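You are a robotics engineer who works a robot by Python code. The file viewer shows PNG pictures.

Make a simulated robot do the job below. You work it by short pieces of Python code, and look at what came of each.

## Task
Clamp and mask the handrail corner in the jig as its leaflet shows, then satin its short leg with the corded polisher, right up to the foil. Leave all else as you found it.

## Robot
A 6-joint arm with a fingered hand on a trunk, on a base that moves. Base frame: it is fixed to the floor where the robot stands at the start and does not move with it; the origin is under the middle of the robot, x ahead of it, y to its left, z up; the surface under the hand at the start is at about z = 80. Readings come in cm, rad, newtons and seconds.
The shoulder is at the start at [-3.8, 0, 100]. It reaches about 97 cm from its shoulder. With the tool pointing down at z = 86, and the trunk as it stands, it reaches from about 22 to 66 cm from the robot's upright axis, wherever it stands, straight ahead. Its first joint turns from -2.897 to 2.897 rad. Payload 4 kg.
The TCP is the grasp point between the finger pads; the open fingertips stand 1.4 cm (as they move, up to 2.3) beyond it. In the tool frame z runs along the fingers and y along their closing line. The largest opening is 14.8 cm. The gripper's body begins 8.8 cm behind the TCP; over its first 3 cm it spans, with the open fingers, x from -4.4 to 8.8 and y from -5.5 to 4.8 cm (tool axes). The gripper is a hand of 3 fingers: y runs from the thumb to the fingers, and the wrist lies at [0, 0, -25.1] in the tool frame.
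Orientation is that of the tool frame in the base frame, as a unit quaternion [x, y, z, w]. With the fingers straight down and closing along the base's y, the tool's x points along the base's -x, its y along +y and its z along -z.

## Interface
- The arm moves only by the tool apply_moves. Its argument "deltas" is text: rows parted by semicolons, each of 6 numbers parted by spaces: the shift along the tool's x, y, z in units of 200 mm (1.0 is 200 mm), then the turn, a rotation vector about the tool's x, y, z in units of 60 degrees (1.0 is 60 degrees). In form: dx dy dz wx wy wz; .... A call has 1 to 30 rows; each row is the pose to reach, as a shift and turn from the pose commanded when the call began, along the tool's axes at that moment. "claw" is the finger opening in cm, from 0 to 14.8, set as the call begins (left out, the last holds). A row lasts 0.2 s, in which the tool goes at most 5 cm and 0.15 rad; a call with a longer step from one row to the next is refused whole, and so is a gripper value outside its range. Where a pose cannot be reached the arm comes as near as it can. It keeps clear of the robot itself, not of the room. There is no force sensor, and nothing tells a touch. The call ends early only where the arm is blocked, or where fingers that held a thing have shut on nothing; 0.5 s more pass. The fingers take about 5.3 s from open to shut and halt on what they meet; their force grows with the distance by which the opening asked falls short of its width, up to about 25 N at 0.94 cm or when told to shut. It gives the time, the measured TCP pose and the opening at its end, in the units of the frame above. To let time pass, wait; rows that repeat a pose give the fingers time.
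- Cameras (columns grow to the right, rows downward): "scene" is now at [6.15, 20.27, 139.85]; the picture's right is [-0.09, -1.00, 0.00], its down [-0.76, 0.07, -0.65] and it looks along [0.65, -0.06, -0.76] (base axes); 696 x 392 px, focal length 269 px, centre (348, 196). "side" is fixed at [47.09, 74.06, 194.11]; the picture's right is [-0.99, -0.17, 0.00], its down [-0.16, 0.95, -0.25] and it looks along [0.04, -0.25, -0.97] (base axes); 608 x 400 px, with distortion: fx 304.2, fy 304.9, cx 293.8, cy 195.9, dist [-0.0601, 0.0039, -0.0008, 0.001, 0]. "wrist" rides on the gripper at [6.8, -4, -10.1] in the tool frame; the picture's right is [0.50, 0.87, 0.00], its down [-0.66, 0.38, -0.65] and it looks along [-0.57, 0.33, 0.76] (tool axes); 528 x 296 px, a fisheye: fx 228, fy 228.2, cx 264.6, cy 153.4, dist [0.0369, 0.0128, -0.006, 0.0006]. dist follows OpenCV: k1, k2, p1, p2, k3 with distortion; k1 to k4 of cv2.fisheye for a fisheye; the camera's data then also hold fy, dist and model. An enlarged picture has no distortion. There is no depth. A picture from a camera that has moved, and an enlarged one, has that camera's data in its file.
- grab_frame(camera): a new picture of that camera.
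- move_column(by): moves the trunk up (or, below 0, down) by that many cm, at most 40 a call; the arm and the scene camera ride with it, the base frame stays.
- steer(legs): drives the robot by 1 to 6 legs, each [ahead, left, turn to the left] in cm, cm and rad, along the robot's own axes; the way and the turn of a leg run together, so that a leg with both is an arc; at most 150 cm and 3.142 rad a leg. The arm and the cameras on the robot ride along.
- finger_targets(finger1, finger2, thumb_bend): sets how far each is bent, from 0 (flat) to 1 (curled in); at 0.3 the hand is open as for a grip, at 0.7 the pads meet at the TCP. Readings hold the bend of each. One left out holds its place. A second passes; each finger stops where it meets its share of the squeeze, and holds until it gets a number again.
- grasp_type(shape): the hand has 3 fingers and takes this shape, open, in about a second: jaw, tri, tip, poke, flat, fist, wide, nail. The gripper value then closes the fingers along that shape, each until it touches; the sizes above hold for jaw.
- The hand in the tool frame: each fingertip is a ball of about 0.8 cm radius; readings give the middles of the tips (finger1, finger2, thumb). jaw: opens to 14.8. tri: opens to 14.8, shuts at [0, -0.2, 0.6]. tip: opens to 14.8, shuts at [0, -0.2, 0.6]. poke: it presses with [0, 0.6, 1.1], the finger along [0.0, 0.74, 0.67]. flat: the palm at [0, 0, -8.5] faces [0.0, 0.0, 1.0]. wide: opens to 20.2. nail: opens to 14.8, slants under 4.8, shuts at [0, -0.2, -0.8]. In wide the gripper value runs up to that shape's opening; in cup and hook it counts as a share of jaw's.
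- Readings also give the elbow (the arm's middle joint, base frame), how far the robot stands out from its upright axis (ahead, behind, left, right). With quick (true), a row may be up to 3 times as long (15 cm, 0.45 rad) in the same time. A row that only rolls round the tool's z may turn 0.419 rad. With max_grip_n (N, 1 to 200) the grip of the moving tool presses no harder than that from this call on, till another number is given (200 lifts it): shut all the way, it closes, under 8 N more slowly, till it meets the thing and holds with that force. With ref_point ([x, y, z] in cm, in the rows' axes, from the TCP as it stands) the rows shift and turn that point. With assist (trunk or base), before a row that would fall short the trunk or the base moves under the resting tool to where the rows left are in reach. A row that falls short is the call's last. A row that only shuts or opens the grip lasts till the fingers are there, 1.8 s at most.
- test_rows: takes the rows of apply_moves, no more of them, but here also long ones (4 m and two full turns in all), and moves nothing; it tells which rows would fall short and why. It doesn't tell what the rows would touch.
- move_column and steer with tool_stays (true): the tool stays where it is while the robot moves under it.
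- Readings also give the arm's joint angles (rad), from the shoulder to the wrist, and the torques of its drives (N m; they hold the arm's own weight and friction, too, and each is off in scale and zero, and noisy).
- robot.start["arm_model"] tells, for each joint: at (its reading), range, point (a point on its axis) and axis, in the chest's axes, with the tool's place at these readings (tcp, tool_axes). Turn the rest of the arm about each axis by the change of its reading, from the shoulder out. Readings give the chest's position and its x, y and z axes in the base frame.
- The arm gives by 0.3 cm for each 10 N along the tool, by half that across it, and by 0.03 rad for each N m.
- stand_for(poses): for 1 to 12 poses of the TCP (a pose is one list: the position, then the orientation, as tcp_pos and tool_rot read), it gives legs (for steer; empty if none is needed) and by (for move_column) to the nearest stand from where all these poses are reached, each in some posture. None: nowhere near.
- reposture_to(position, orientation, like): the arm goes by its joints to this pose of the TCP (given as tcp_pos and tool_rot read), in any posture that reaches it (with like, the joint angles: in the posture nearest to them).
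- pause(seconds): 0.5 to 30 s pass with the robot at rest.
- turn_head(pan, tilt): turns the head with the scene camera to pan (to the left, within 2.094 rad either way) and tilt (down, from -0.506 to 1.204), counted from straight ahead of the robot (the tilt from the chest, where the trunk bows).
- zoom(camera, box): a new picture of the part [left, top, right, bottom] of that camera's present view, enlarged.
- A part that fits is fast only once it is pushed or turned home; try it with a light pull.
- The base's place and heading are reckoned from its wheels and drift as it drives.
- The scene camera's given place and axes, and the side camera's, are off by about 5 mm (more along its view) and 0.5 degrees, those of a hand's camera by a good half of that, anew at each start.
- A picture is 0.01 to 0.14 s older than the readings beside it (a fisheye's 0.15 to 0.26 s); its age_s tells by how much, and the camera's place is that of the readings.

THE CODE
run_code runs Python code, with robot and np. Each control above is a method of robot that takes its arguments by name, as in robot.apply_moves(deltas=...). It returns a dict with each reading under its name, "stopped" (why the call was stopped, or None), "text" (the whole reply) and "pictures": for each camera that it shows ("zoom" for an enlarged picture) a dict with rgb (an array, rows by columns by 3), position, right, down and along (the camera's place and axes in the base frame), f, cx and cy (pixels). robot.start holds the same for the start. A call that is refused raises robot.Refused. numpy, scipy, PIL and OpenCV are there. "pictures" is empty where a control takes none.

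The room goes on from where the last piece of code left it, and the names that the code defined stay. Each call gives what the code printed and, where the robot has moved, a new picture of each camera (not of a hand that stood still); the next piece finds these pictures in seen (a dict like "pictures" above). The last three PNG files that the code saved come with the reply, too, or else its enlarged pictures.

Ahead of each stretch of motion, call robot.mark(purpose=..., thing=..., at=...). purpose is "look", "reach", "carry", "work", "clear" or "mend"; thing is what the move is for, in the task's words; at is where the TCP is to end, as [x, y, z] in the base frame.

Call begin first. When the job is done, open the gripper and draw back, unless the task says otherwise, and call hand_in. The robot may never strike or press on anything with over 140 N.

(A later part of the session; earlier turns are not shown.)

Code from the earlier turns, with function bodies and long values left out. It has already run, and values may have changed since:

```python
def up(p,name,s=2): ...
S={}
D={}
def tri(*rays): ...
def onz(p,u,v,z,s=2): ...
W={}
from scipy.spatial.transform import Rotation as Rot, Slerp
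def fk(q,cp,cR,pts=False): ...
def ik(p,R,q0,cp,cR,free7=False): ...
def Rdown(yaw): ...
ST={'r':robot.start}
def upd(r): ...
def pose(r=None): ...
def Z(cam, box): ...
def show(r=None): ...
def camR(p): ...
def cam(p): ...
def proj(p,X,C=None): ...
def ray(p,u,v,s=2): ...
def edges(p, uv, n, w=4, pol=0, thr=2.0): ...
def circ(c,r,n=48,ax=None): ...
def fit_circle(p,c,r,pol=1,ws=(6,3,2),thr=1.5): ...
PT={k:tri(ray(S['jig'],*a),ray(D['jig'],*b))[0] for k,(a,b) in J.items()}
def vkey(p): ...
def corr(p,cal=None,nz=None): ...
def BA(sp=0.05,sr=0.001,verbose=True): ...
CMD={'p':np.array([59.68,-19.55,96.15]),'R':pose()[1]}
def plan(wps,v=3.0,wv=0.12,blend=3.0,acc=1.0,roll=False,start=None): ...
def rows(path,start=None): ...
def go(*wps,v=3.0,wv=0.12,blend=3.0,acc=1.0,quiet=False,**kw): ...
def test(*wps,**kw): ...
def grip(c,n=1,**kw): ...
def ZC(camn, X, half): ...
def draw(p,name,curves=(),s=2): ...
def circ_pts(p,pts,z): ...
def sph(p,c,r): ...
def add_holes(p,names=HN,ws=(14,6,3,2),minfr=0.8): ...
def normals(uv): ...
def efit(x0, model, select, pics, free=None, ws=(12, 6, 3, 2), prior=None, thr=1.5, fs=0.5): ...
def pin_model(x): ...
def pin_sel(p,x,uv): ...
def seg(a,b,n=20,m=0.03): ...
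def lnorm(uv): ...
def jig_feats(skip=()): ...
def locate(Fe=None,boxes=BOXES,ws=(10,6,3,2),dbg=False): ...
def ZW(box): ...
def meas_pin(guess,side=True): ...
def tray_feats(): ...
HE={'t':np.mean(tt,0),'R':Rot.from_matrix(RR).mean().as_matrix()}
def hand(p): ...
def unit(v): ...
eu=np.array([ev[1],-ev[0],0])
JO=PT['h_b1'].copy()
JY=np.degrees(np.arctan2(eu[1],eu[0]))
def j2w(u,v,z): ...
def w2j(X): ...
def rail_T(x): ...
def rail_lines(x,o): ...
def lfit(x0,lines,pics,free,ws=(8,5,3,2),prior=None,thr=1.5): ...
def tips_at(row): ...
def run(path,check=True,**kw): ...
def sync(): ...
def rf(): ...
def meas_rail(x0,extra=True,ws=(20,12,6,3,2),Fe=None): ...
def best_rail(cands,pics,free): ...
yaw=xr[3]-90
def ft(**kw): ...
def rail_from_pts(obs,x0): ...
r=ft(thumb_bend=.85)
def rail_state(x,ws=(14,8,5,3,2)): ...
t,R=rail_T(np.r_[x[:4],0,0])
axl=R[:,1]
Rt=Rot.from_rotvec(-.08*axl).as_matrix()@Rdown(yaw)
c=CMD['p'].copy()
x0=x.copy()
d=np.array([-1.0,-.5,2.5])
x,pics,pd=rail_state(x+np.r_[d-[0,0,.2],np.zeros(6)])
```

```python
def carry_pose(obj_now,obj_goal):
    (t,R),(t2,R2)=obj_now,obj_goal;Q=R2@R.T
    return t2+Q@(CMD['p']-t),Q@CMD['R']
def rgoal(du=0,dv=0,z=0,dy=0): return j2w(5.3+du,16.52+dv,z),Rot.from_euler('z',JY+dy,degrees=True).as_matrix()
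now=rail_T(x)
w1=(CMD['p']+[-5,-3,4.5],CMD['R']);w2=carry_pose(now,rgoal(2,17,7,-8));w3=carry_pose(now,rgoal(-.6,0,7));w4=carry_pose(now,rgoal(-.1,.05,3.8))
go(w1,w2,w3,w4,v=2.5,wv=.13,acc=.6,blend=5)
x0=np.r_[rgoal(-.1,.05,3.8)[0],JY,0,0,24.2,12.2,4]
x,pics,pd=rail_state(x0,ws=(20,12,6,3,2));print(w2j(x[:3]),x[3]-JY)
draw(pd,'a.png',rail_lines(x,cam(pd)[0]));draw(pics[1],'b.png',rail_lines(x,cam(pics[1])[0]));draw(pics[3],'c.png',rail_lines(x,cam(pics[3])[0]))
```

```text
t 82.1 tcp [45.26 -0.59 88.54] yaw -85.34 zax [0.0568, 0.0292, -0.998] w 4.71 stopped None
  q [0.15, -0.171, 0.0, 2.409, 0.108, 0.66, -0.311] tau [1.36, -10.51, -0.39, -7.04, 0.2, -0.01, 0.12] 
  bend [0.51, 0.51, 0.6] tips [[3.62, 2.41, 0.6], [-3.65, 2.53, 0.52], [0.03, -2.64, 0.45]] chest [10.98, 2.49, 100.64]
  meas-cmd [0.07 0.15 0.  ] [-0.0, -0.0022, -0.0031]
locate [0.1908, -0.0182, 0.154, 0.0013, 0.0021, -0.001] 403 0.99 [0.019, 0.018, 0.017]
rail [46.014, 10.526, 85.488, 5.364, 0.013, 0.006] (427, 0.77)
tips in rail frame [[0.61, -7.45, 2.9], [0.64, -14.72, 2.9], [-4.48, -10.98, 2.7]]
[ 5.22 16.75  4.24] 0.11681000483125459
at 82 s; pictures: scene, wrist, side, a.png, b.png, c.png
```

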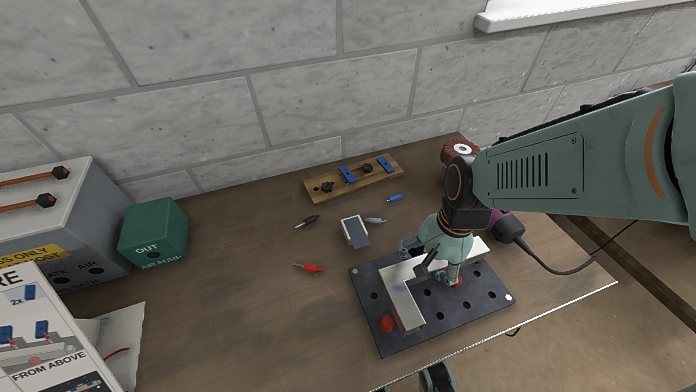

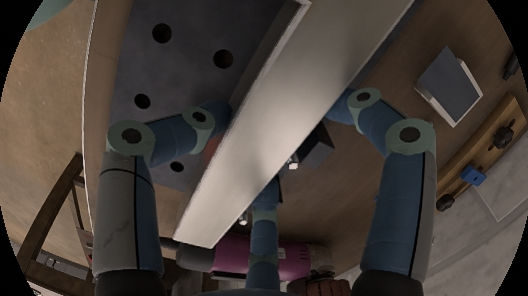

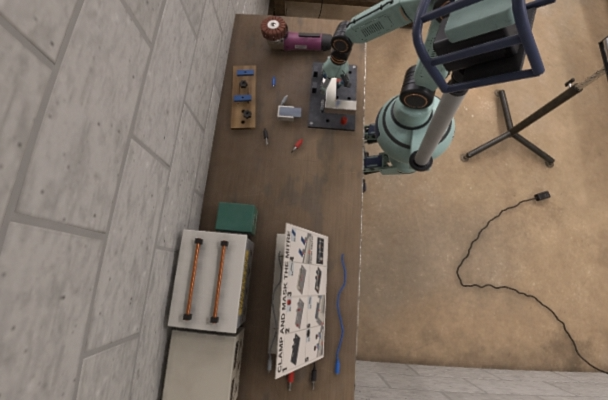

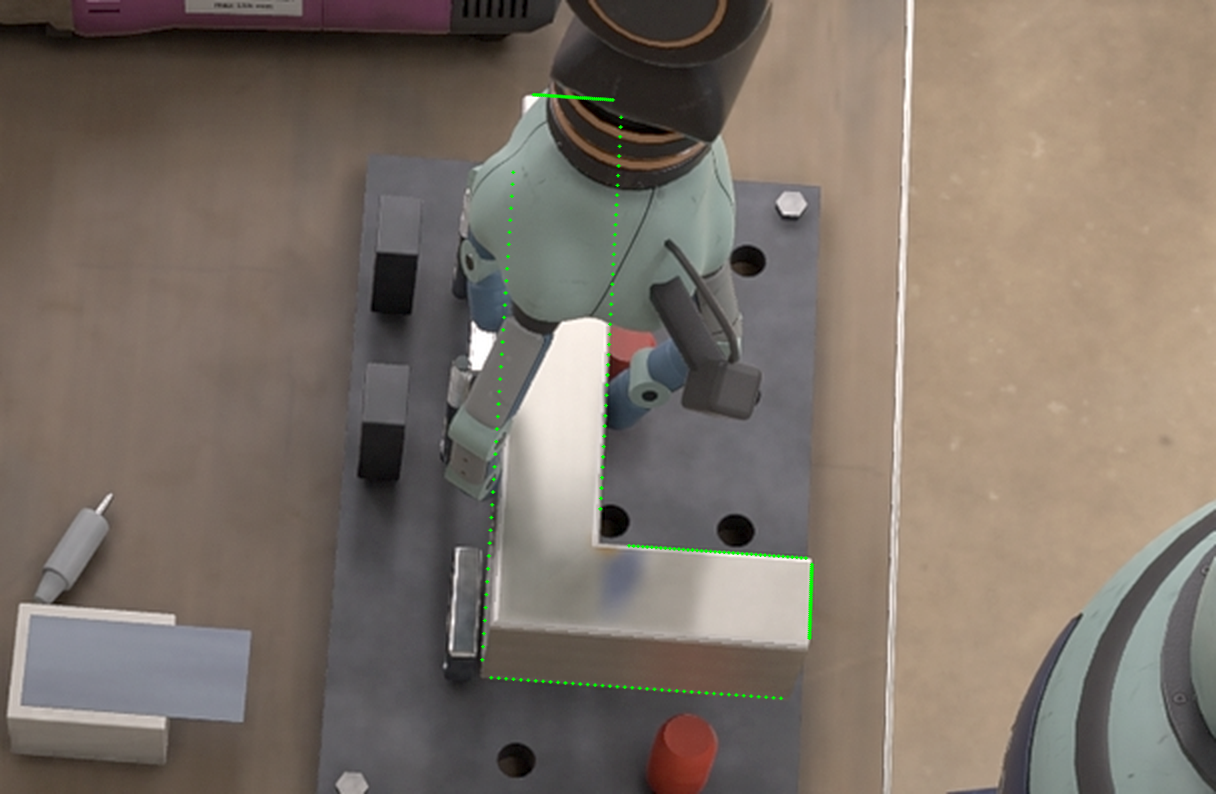

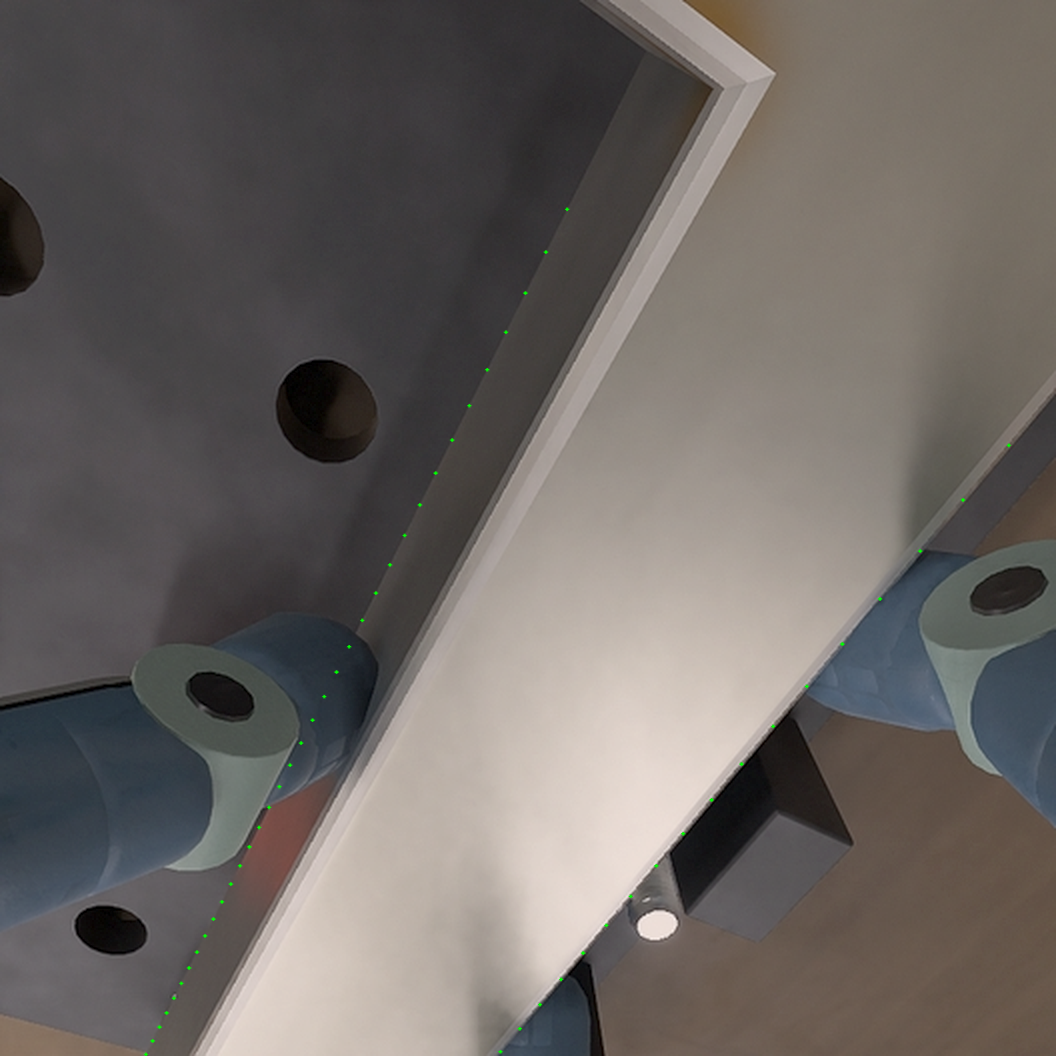

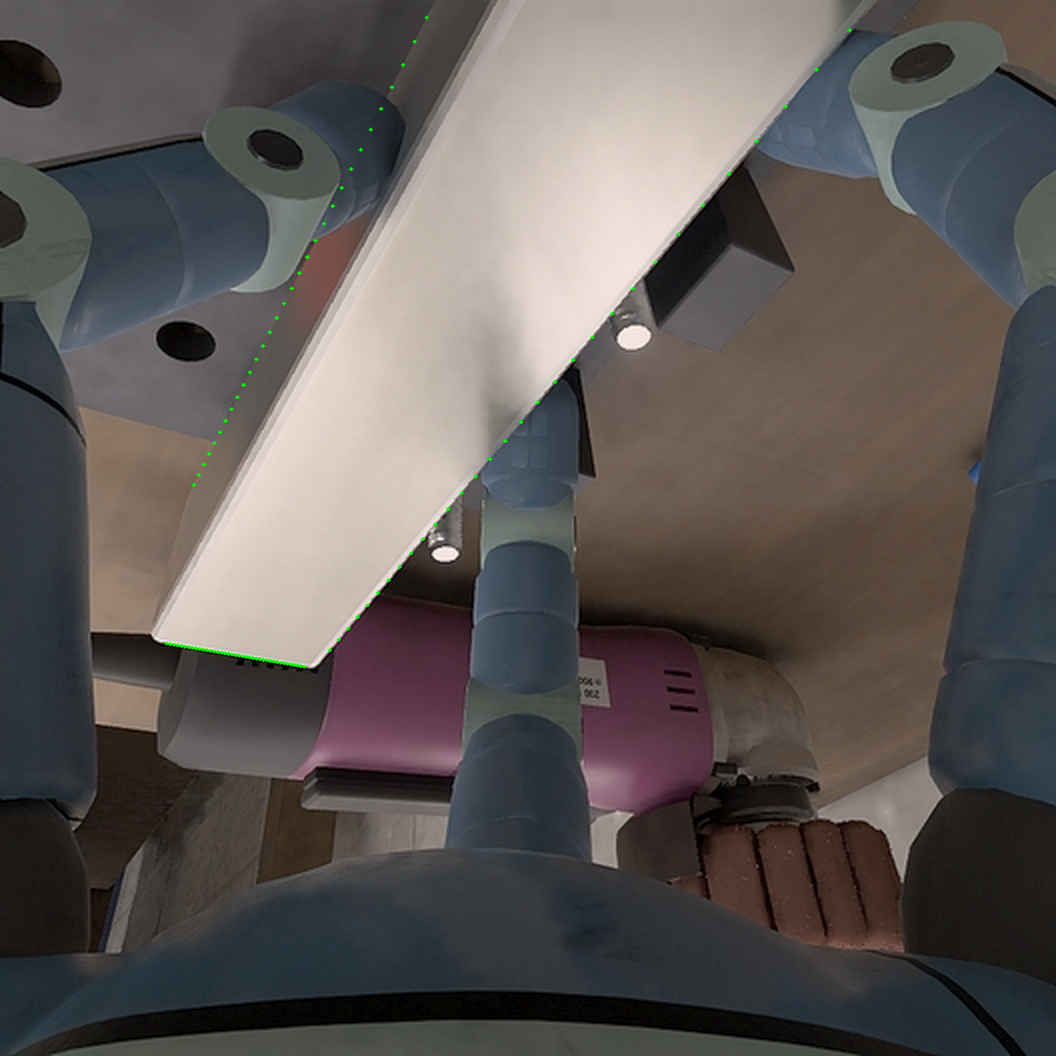

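```python
W['polside']=pics[3];W['stC']=ZW([220,140,320,240]);W['foilC']=ZW([395,35,505,145])
go(carry_pose(rail_T(x),rgoal(-.04,.03,3.4,.15)),carry_pose(rail_T(x),rgoal(-.04,.03,2.45,.15)),v=.7,acc=.4,blend=.4)
x0=np.r_[rgoal(-.04,.03,2.45)[0],JY,0,0,24.2,12.2,4]
x,pics,pd=rail_state(x0);print(w2j(x[:3]),x[3]-JY)
draw(pd,'a.png',rail_lines(x,cam(pd)[0]),s=1)
```

```text
t 84.0 tcp [45.12 -1.   86.86] yaw -84.83 zax [0.0587, 0.0168, -0.9981] w 4.71 stopped None
  q [0.143, -0.131, 0.0, 2.431, 0.096, 0.592, -0.305] tau [0.87, -10.24, -0.43, -6.66, 0.16, -0.07, 0.14] 
  bend [0.51, 0.51, 0.6] tips [[3.62, 2.41, 0.6], [-3.65, 2.53, 0.52], [0.03, -2.64, 0.45]] chest [10.98, 2.5, 100.64]
  meas-cmd [-0.11 -0.1  -0.03] [-0.0008, 0.0026, 0.0044]
locate [0.1271, -0.0624, 0.1864, -0.0015, 0.0007, -0.0011] 356 0.99 [0.016, 0.016, 0.015]
rail [45.96, 10.297, 83.568, 5.722, 0.0, 0.003] (409, 0.8)
tips in rail frame [[0.61, -7.45, 2.9], [0.64, -14.72, 2.9], [-4.48, -10.98, 2.7]]
[ 5.15 16.53  2.32] 0.474449748249282
at 84 s; pictures: scene, wrist, side, a.png
```

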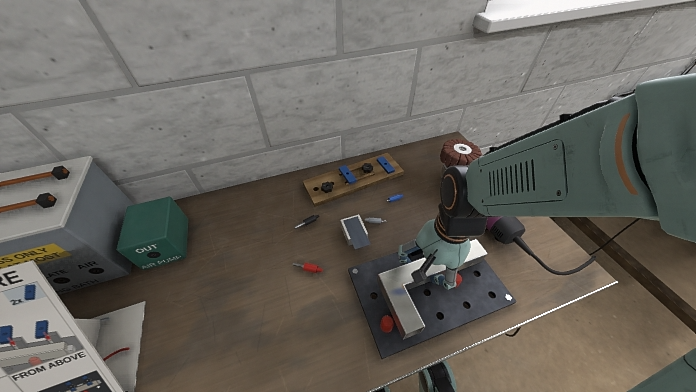

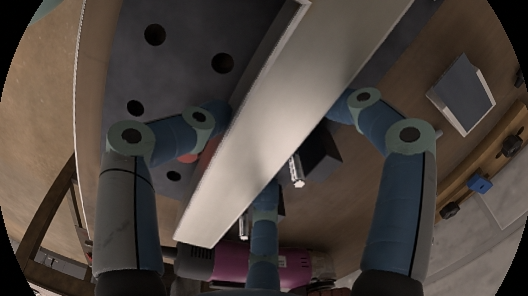

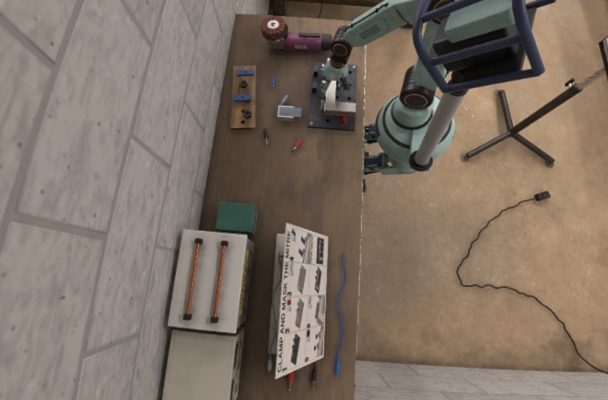

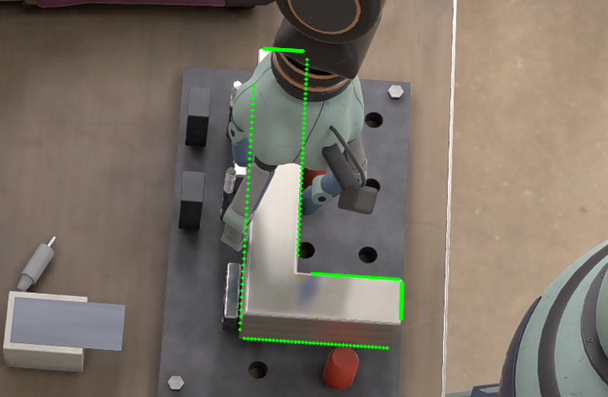

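```python
w=carry_pose(rail_T(x),rgoal(-.02,0,-.2,.1))
go((CMD['p']-[0,0,.7],None),w,v=.6,acc=.3,blend=.3)
x0=np.r_[rgoal(0,0,0.05)[0],JY,0,0,24.2,12.2,4]
x,pics,pd=rail_state(x0);print(w2j(x[:3]),x[3]-JY)
draw(pd,'a.png',rail_lines(x,cam(pd)[0]))
```

```text
t 85.9 tcp [45.09 -0.9  84.64] yaw -85.31 zax [0.0688, 0.0127, -0.9975] w 4.72 stopped None
  q [0.138, -0.08, 0.0, 2.461, 0.099, 0.503, -0.298] tau [0.49, -7.67, -0.44, -4.81, 0.14, -0.34, 0.26] 
  bend [0.5, 0.5, 0.6] tips [[3.68, 2.5, 0.57], [-3.57, 2.6, 0.67], [-0.01, -2.44, 0.53]] chest [10.93, 2.49, 100.71]
  meas-cmd [-0.19 -0.01  0.27] [-0.0044, -0.0045, 0.0023]
locate [0.1307, -0.1616, -0.0169, 0.0002, 0.0027, -0.0007] 270 0.97 [0.022, 0.013, 0.01]
rail [46.154, 10.275, 81.281, 5.157, -0.001, -0.0] (401, 0.84)
tips in rail frame [[0.61, -7.37, 2.9], [0.65, -14.62, 2.74], [-4.36, -11.01, 2.59]]
[ 5.34 16.49  0.03] -0.08982865209595214
at 86 s; pictures: scene, wrist, side, a.png
```

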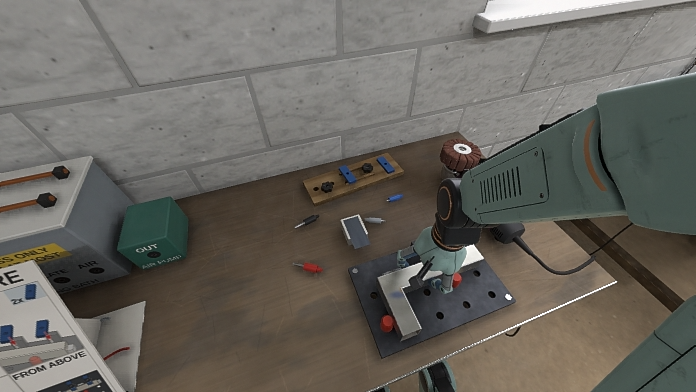

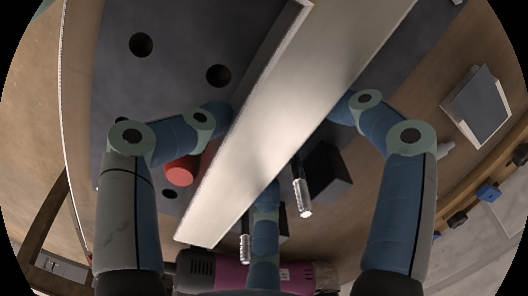

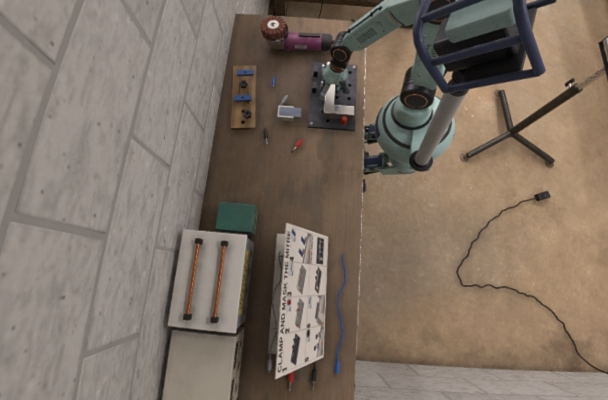

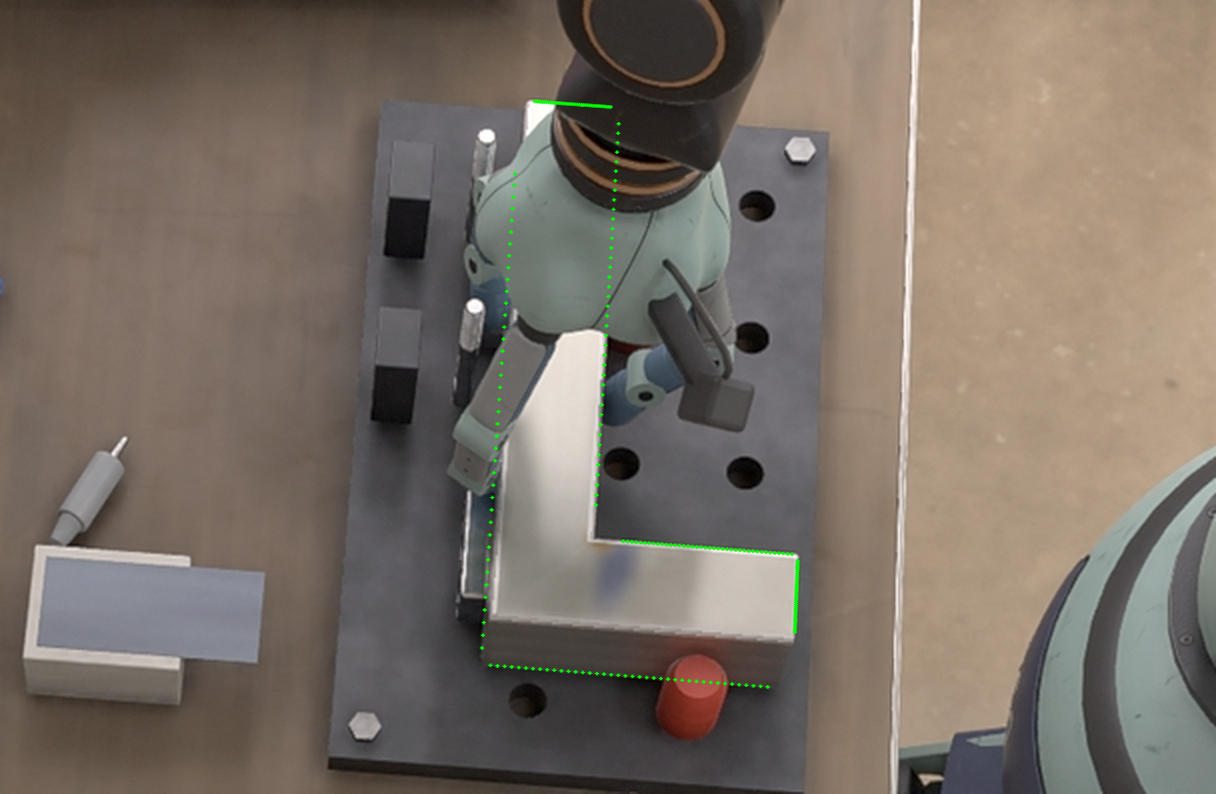

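```python
XRAIL=x.copy();XRAIL[2]=JO[2];XRAIL[4:6]=0
W['stD']=ZW([225,170,325,270])
def box_lines(x,o,hole=True):
    t,R=rail_T(x);L,w,h,r=x[6:10];oc=R.T@(o-t)   # origin: middle of the top face
    c=np.array([[L,w,0],[-L,w,0],[-L,-w,0],[L,-w,0]])/2;out=[seg(c[i],c[(i+1)%4],30 if i%2==0 else 14,.06) for i in range(4)]
    for i,n in enumerate([(0,1,0),(-1,0,0),(0,-1,0),(1,0,0)]):
        vis=(oc-c[i])@np.array(n)>0.15*oc[2];dz=np.array([0,0,-h if vis else 0]);out.append(seg(c[i]+dz,c[(i+1)%4]+dz,10,.1))
    if hole: out.append(circ([0,0,0],r,32))
    return [t+X@R.T for X in out]
XB={}
XB[1],q=lfit([*PT['bar1'],11.4,0,0,7.3,2.4,1.1,.52],box_lines,[S['tray'],S['tray1'],D['tray']],[0,1,2,3,6,7,8,9],ws=(6,4,3,2));print(XB[1],q)
XB[2],q=lfit([*PT['bar2'],11.4,0,0,7.3,2.4,1.1,.52],box_lines,[S['tray'],S['tray1'],D['tray']],[0,1,2,3,6,7,8,9],ws=(6,4,3,2));print(XB[2],q)
ps=ZC('scene',[81,4,82],58);draw(ps,'a.png',box_lines(XB[1],cam(ps)[0])+box_lines(XB[2],cam(ps)[0]))
def stud_lines(x,o): return [circ(x[:3],x[3],32)]
for n,pp_ in(('stud1',['st1A','st1B','stC','stD']),('stud2',['st2A','st2B','stC','stD'])):
    s,q=lfit([*PT[n],.29],stud_lines,[W[k] for k in pp_],range(4),ws=(4,3,2));print(n,np.round(w2j(s[:3]),3).tolist(),s[3],q)
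draw(W['stD'],'b.png',[circ(PT[n],.29,16) for n in('stud1','stud2')])
```

```text
[80.52  8.17 83.41 13.03  0.    0.    7.21  2.4   0.95  0.47] (480, 0.99)
[82.44 -4.73 82.59 12.02  0.    0.    7.18  2.39  0.96  0.47] (480, 1.0)
stud1 [6.914, 4.01, 6.401] 0.30157596856154 (120, 0.91)
stud2 [6.911, -4.0, 6.409] 0.2998761602797448 (127, 0.98)
at 86 s; pictures: a.png, b.png
```

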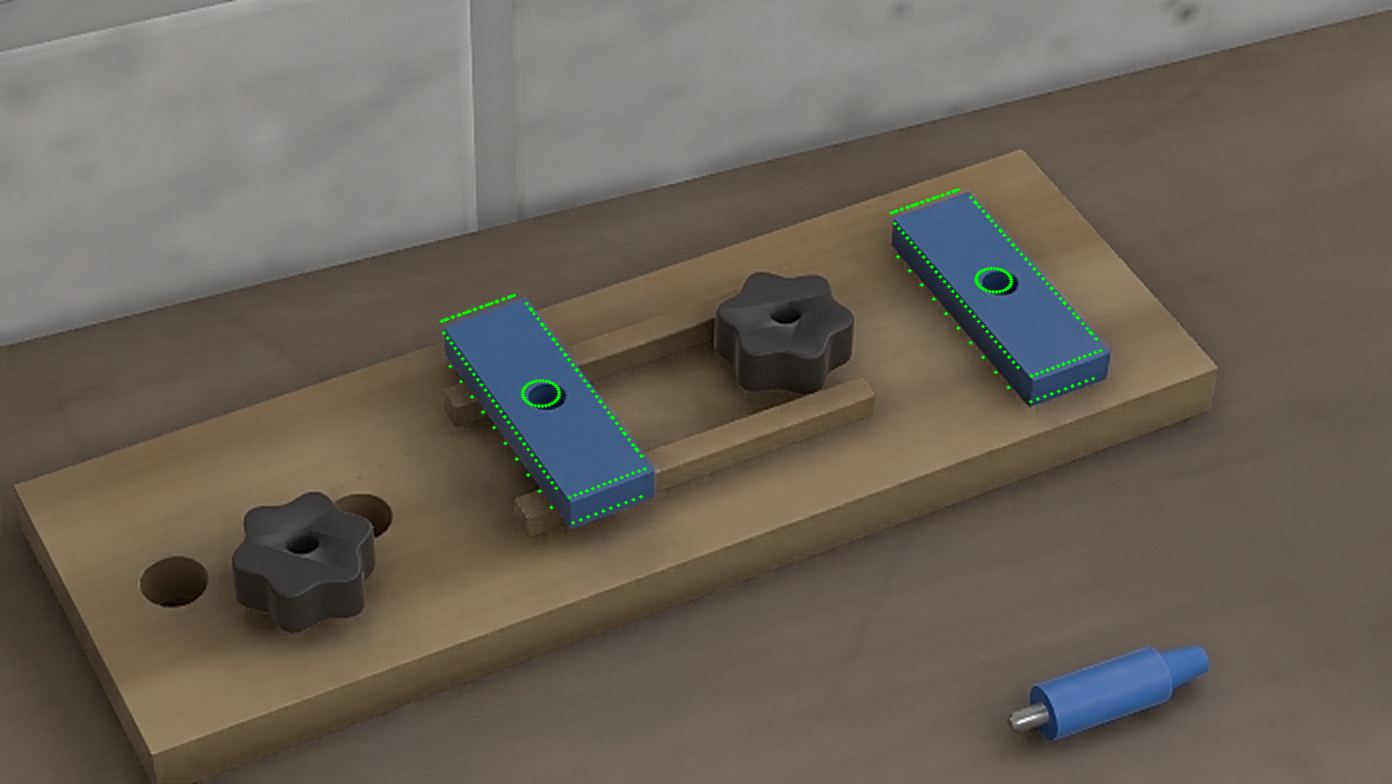

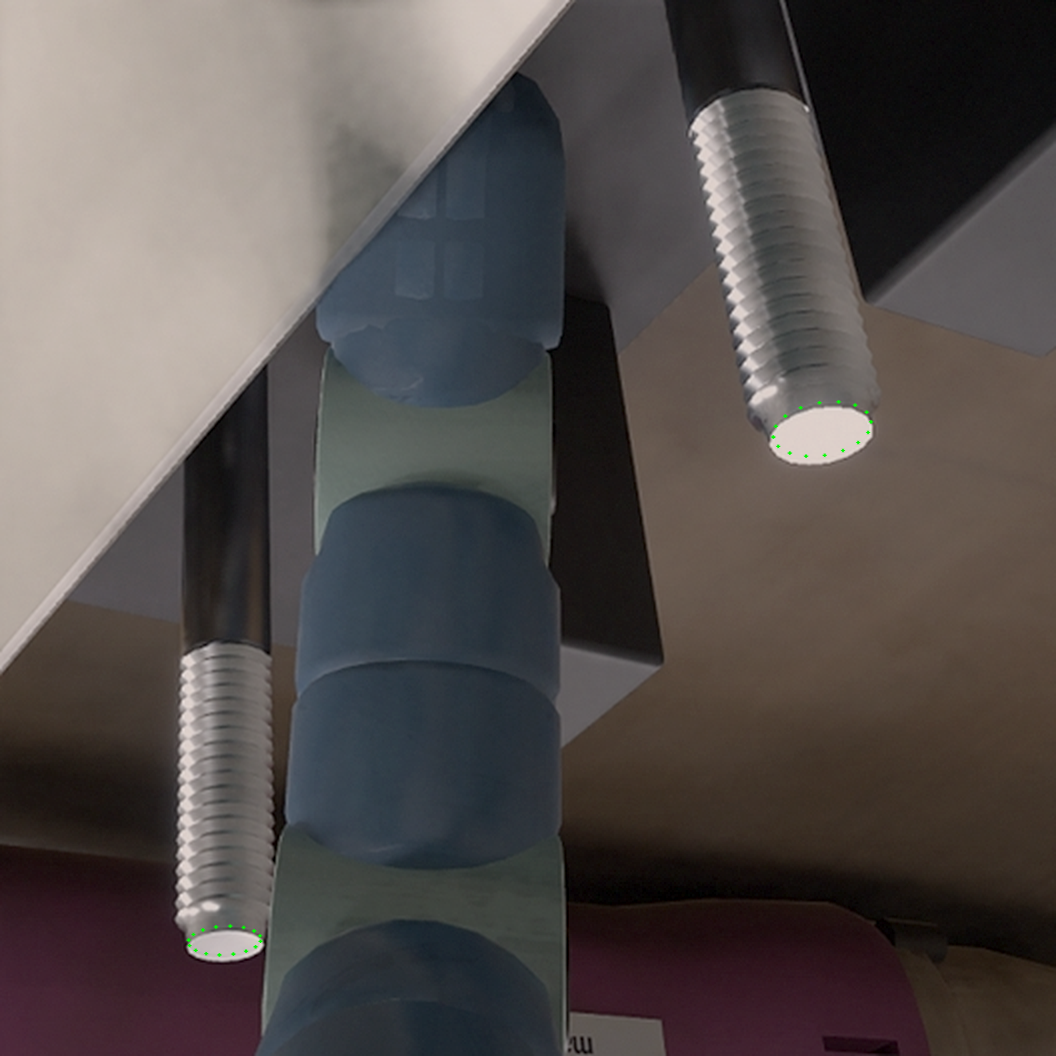

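```python
PT['stud1']=j2w(6.912,4.005,6.405);PT['stud2']=j2w(6.912,-4.0,6.405)
def bar_grasp(x,dz): t,R=rail_T(x);return t+R@[-2.15,0,dz],x[3]-90
g,yaw=bar_grasp(XB[1],.25)
c0=CMD['p'].copy()
robot.mark(purpose="clear", thing="handrail corner", at=(c0+[.6,0,8]).tolist())
ft(thumb_bend=.49)
robot.mark(purpose="reach", thing="first clamp bar", at=g.tolist())
go((c0+eu*.75+[0,0,.45],None),(c0+eu*.75+[0,0,6],-83),v=2,acc=.7,blend=.4,quiet=True)
go((c0+eu*5+[0,0,7.5],-82),(g+[0,0,7],yaw),(g+[0,0,2.2],yaw),v=3,blend=3,claw=4.4)
def all_feats(): return jig_feats(['h_L2','h_b1'])+tray_feats()+[('l',X,0) for X in rail_lines(XRAIL,CMD['p']+CMD['R']@HE['t'])]
def meas_bar(x0,free=range(6),ws=(16,10,6,3,2),loc=True,side=True):
    if loc: locate(all_feats())
    pw=ZW([200,70,380,250]);pd=ZC('side',x0[:3],50)
    x,q=lfit(x0,box_lines,[pw,pd] if side else [pw],free,ws=ws,prior=lambda z:z[4:6]/.1);print('bar',np.round(x[:6],3).tolist(),q);return x,pw,pd
for k in XB: XB[k][6:10]=[7.2,2.4,.98,.47]
x,pw,pd=meas_bar(XB[1],range(4));th,Rh=hand(pw);print(th-bar_grasp(x,.25)[0])
draw(pw,'a.png',box_lines(x,cam(pw)[0]))
pj=ZC('side',j2w(2,5,3),58);print(w2j(lfit(XRAIL,rail_lines,[pj],[0,1,3])[0][:3]));draw(pj,'b.png',rail_lines(XRAIL,cam(pj)[0]))
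```

```text
t 87.3 tcp [45.28 -0.92 84.59] yaw -85.33 zax [0.0656, 0.0211, -0.9976] w 6.13 stopped None
  q [0.145, -0.075, 0.0, 2.457, 0.117, 0.504, -0.323] tau [0.26, -8.39, -0.37, -4.17, 0.22, 0.43, 0.13] 
  bend [0.51, 0.52, 0.48] tips [[3.71, 2.1, 0.56], [-3.24, 2.33, 0.69], [0.07, -4.61, 0.45]] chest [11.03, 2.47, 100.67]
t 92.6 tcp [78.45  7.63 85.78] yaw -77.02 zax [0.0019, -0.0041, -1.0] w 4.26 stopped None
  q [-0.084, 0.686, 0.0, 1.091, -0.021, 1.166, -0.134] tau [0.43, -24.46, -0.6, -6.96, 0.09, -0.06, 0.08] 
  bend [0.58, 0.58, 0.58] tips [[2.63, 1.44, 0.57], [-2.62, 1.42, 0.57], [0.0, -3.06, 0.59]] chest [11.03, 2.49, 100.67]
  meas-cmd [ 0.02 -0.06 -0.08] [-0.0041, -0.0019, -0.0008]
locate [0.1444, -0.0779, 0.0524, -0.0029, 0.0007, 0.0004] 193 0.96 [0.036, 0.047, 0.039]
bar [80.58, 8.151, 83.318, 13.2, 0.0, 0.0] (294, 0.75)
[0.   0.04 2.34]
[ 4.03 16.68  0.  ]
at 93 s; pictures: scene, wrist, side, a.png, b.png
```

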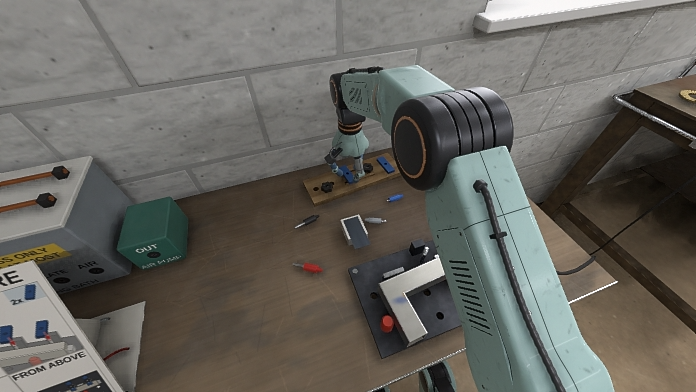

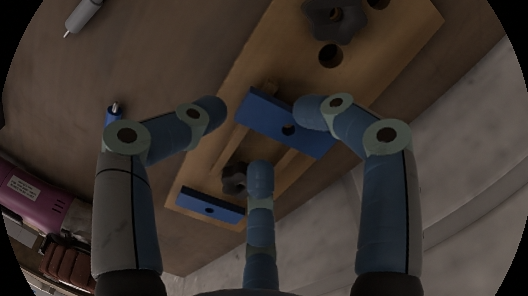

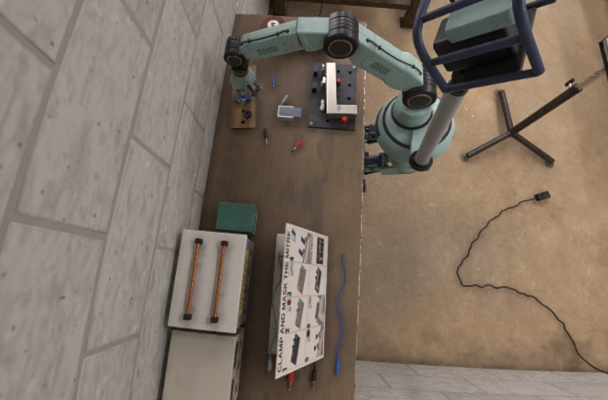

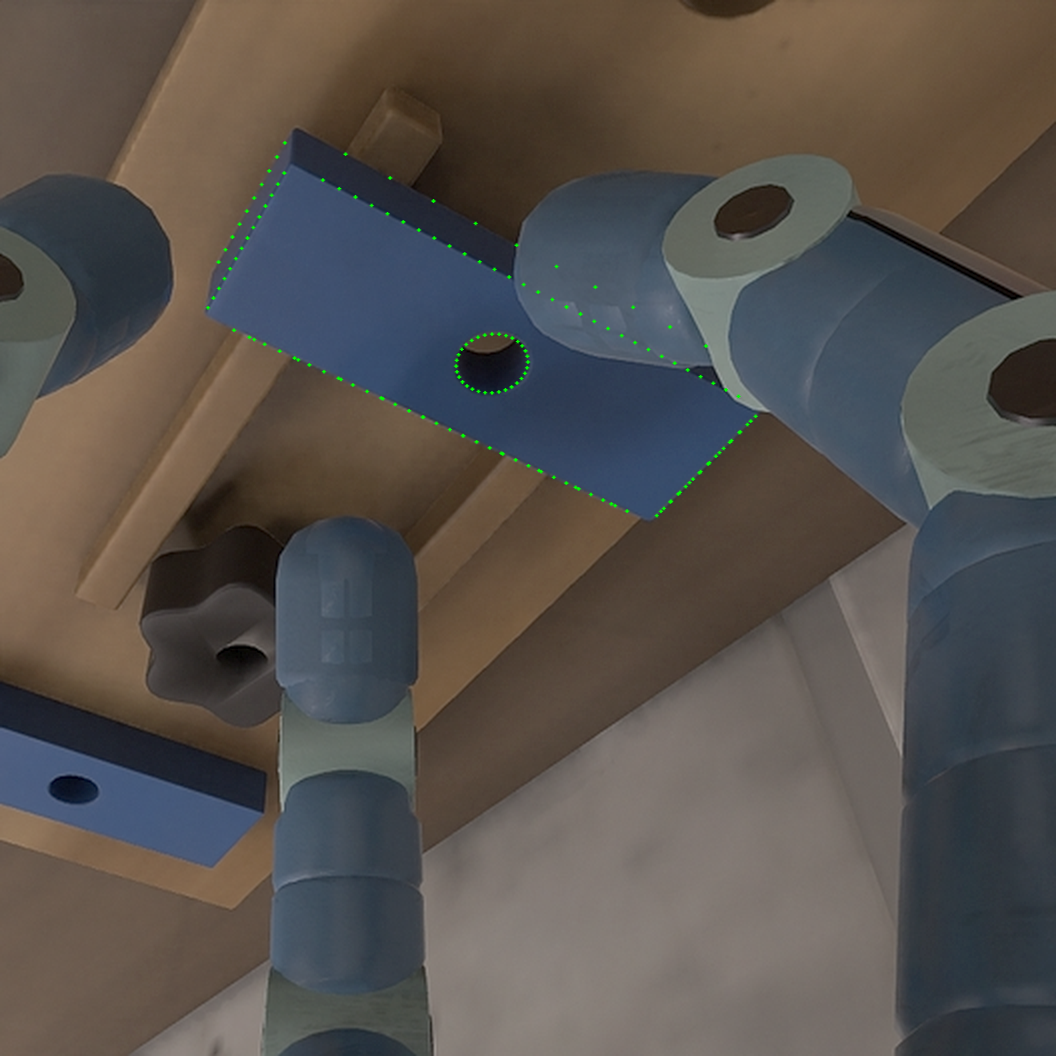

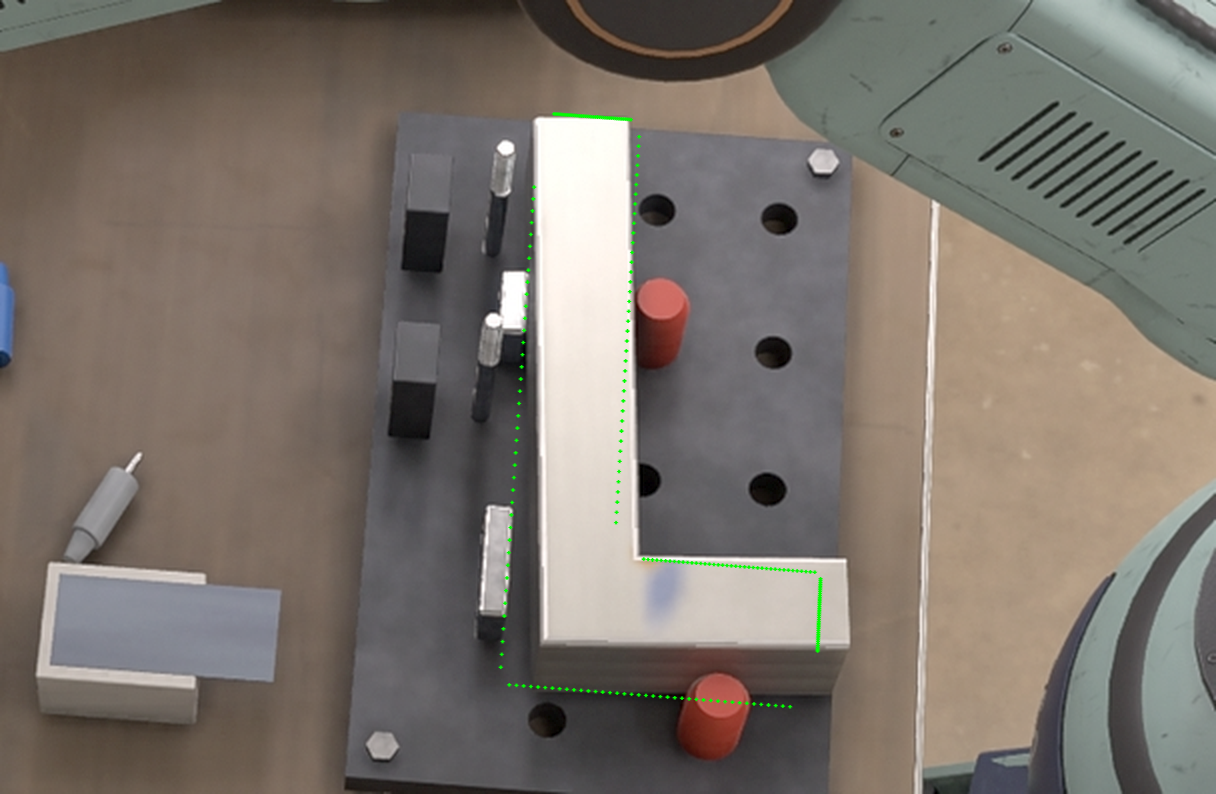

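```python
xm,q=best_rail([[*j2w(4.05,16.6,0),JY+a,0,0,24.2,12.2,4] for a in(3,4)],[pj],[0,1,3]);print(w2j(xm[:3]),xm[3]-JY,q)
Rp=Rdown(-60);tp=np.array([0,-6.5,.6])
def thumb_at(u,v,z): return j2w(u,v,z)-Rp@tp
robot.mark(purpose="mend", thing="handrail corner", at=thumb_at(.9,9.5,2.8).tolist())
go((CMD['p']+[0,0,4.5],None),(thumb_at(-1.1,9.5,8.5),Rp),(thumb_at(-1.1,9.5,2.8),Rp),v=3,blend=3,claw=11.4)
go((thumb_at(.9,9.5,2.8),Rp),v=.6,acc=.3)
pj=ZC('side',j2w(2,5,3),58);pics=locate(jig_feats(['h_L2','h_b1']))
xm,q=lfit(XRAIL,rail_lines,[pj]+pics,[0,1,3]);print(w2j(xm[:3]),xm[3]-JY,q);draw(pj,'b.png',rail_lines(XRAIL,cam(pj)[0]))
```

```text
[ 4.03 16.68  0.  ] 4.146231663262438 (231, 0.94)
t 96.5 tcp [46.05  6.03 84.57] yaw -60.26 zax [0.0, 0.0, -1.0] w 11.15 stopped None
  q [-0.117, -0.031, 0.0, 2.389, -0.04, 0.588, -0.37] tau [0.59, -10.58, -0.56, -5.05, 0.07, -0.04, 0.1] 
  bend [0.4, 0.39, 0.41] tips [[5.59, 3.24, 0.65], [-5.58, 3.23, 0.6], [-0.01, -6.47, 0.6]] chest [11.03, 2.49, 100.67]
  meas-cmd [ 0.04  0.05 -0.08] [0.0, 0.0, -0.0045]
t 98.0 tcp [48.02  6.2  84.49] yaw -60.26 zax [0.0, 0.0, -1.0] w 11.48 stopped None
  q [-0.115, 0.012, 0.0, 2.328, -0.038, 0.606, -0.372] tau [0.39, -11.34, -0.47, -6.3, -0.05, -0.48, -0.04] 
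  bend [0.4, 0.39, 0.39] tips [[5.59, 3.24, 0.65], [-5.58, 3.23, 0.6], [-0.04, -6.57, 0.57]] chest [11.01, 2.49, 100.67]
  meas-cmd [ 0.02  0.04 -0.16] [0.0, 0.0, -0.0045]
locate [0.0664, 0.0321, -0.0117, -0.001, 0.0001, 0.0002] 261 0.92 [0.025, 0.017, 0.015]
[ 5.17 16.5   0.  ] 0.4700689181052944 (355, 0.52)
at 98 s; pictures: scene, wrist, side, b.png
```

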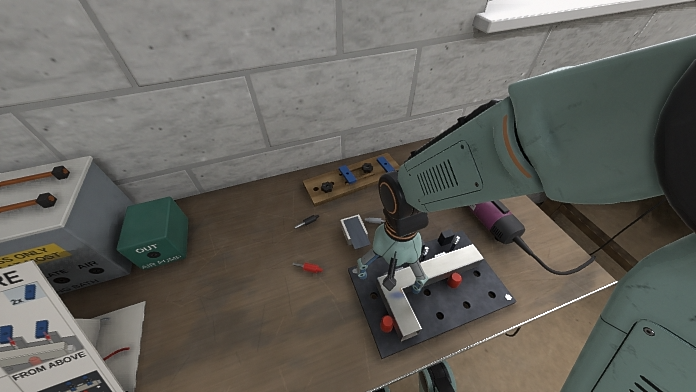

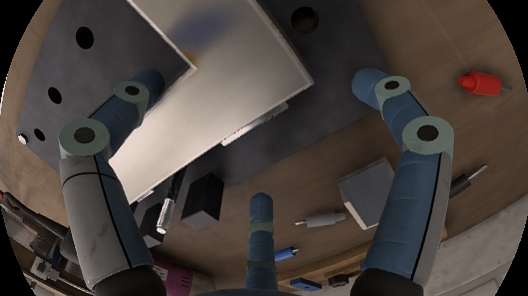

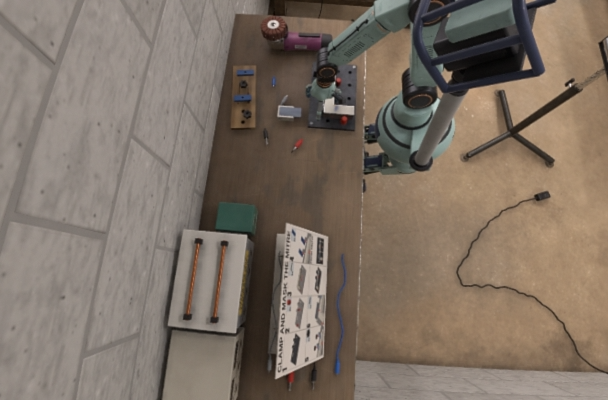

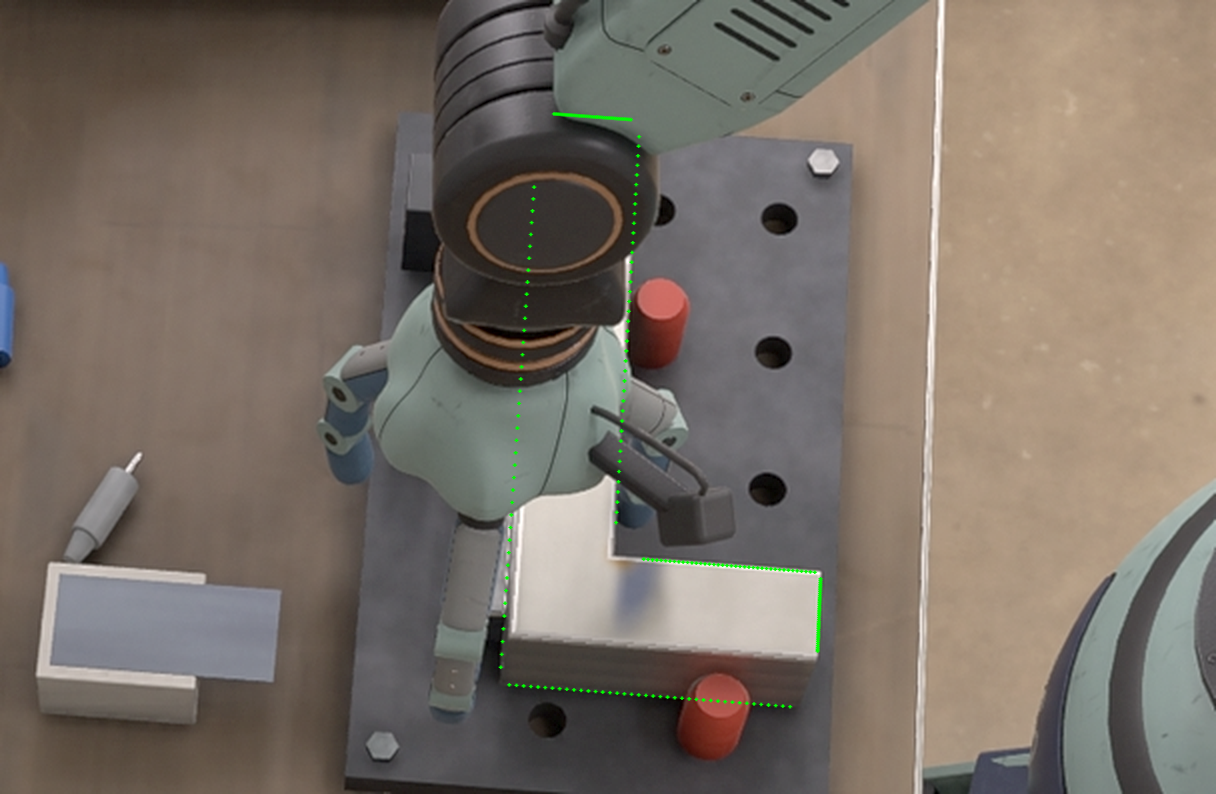

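```python
xm,q=lfit(XRAIL,rail_lines,[pj],[0,1,3]);print(w2j(xm[:3]),xm[3]-JY,q)
ps=ZC('scene',j2w(2,5,3),75);draw(ps,'a.png');draw(pics[1],'b.png',rail_lines(XRAIL,cam(pics[1])[0])+[f[1] for f in jig_feats()])
```

```text
[ 5.32 16.56  0.  ] 0.6988649982712465 (198, 0.65)
at 98 s; pictures: a.png, b.png
```

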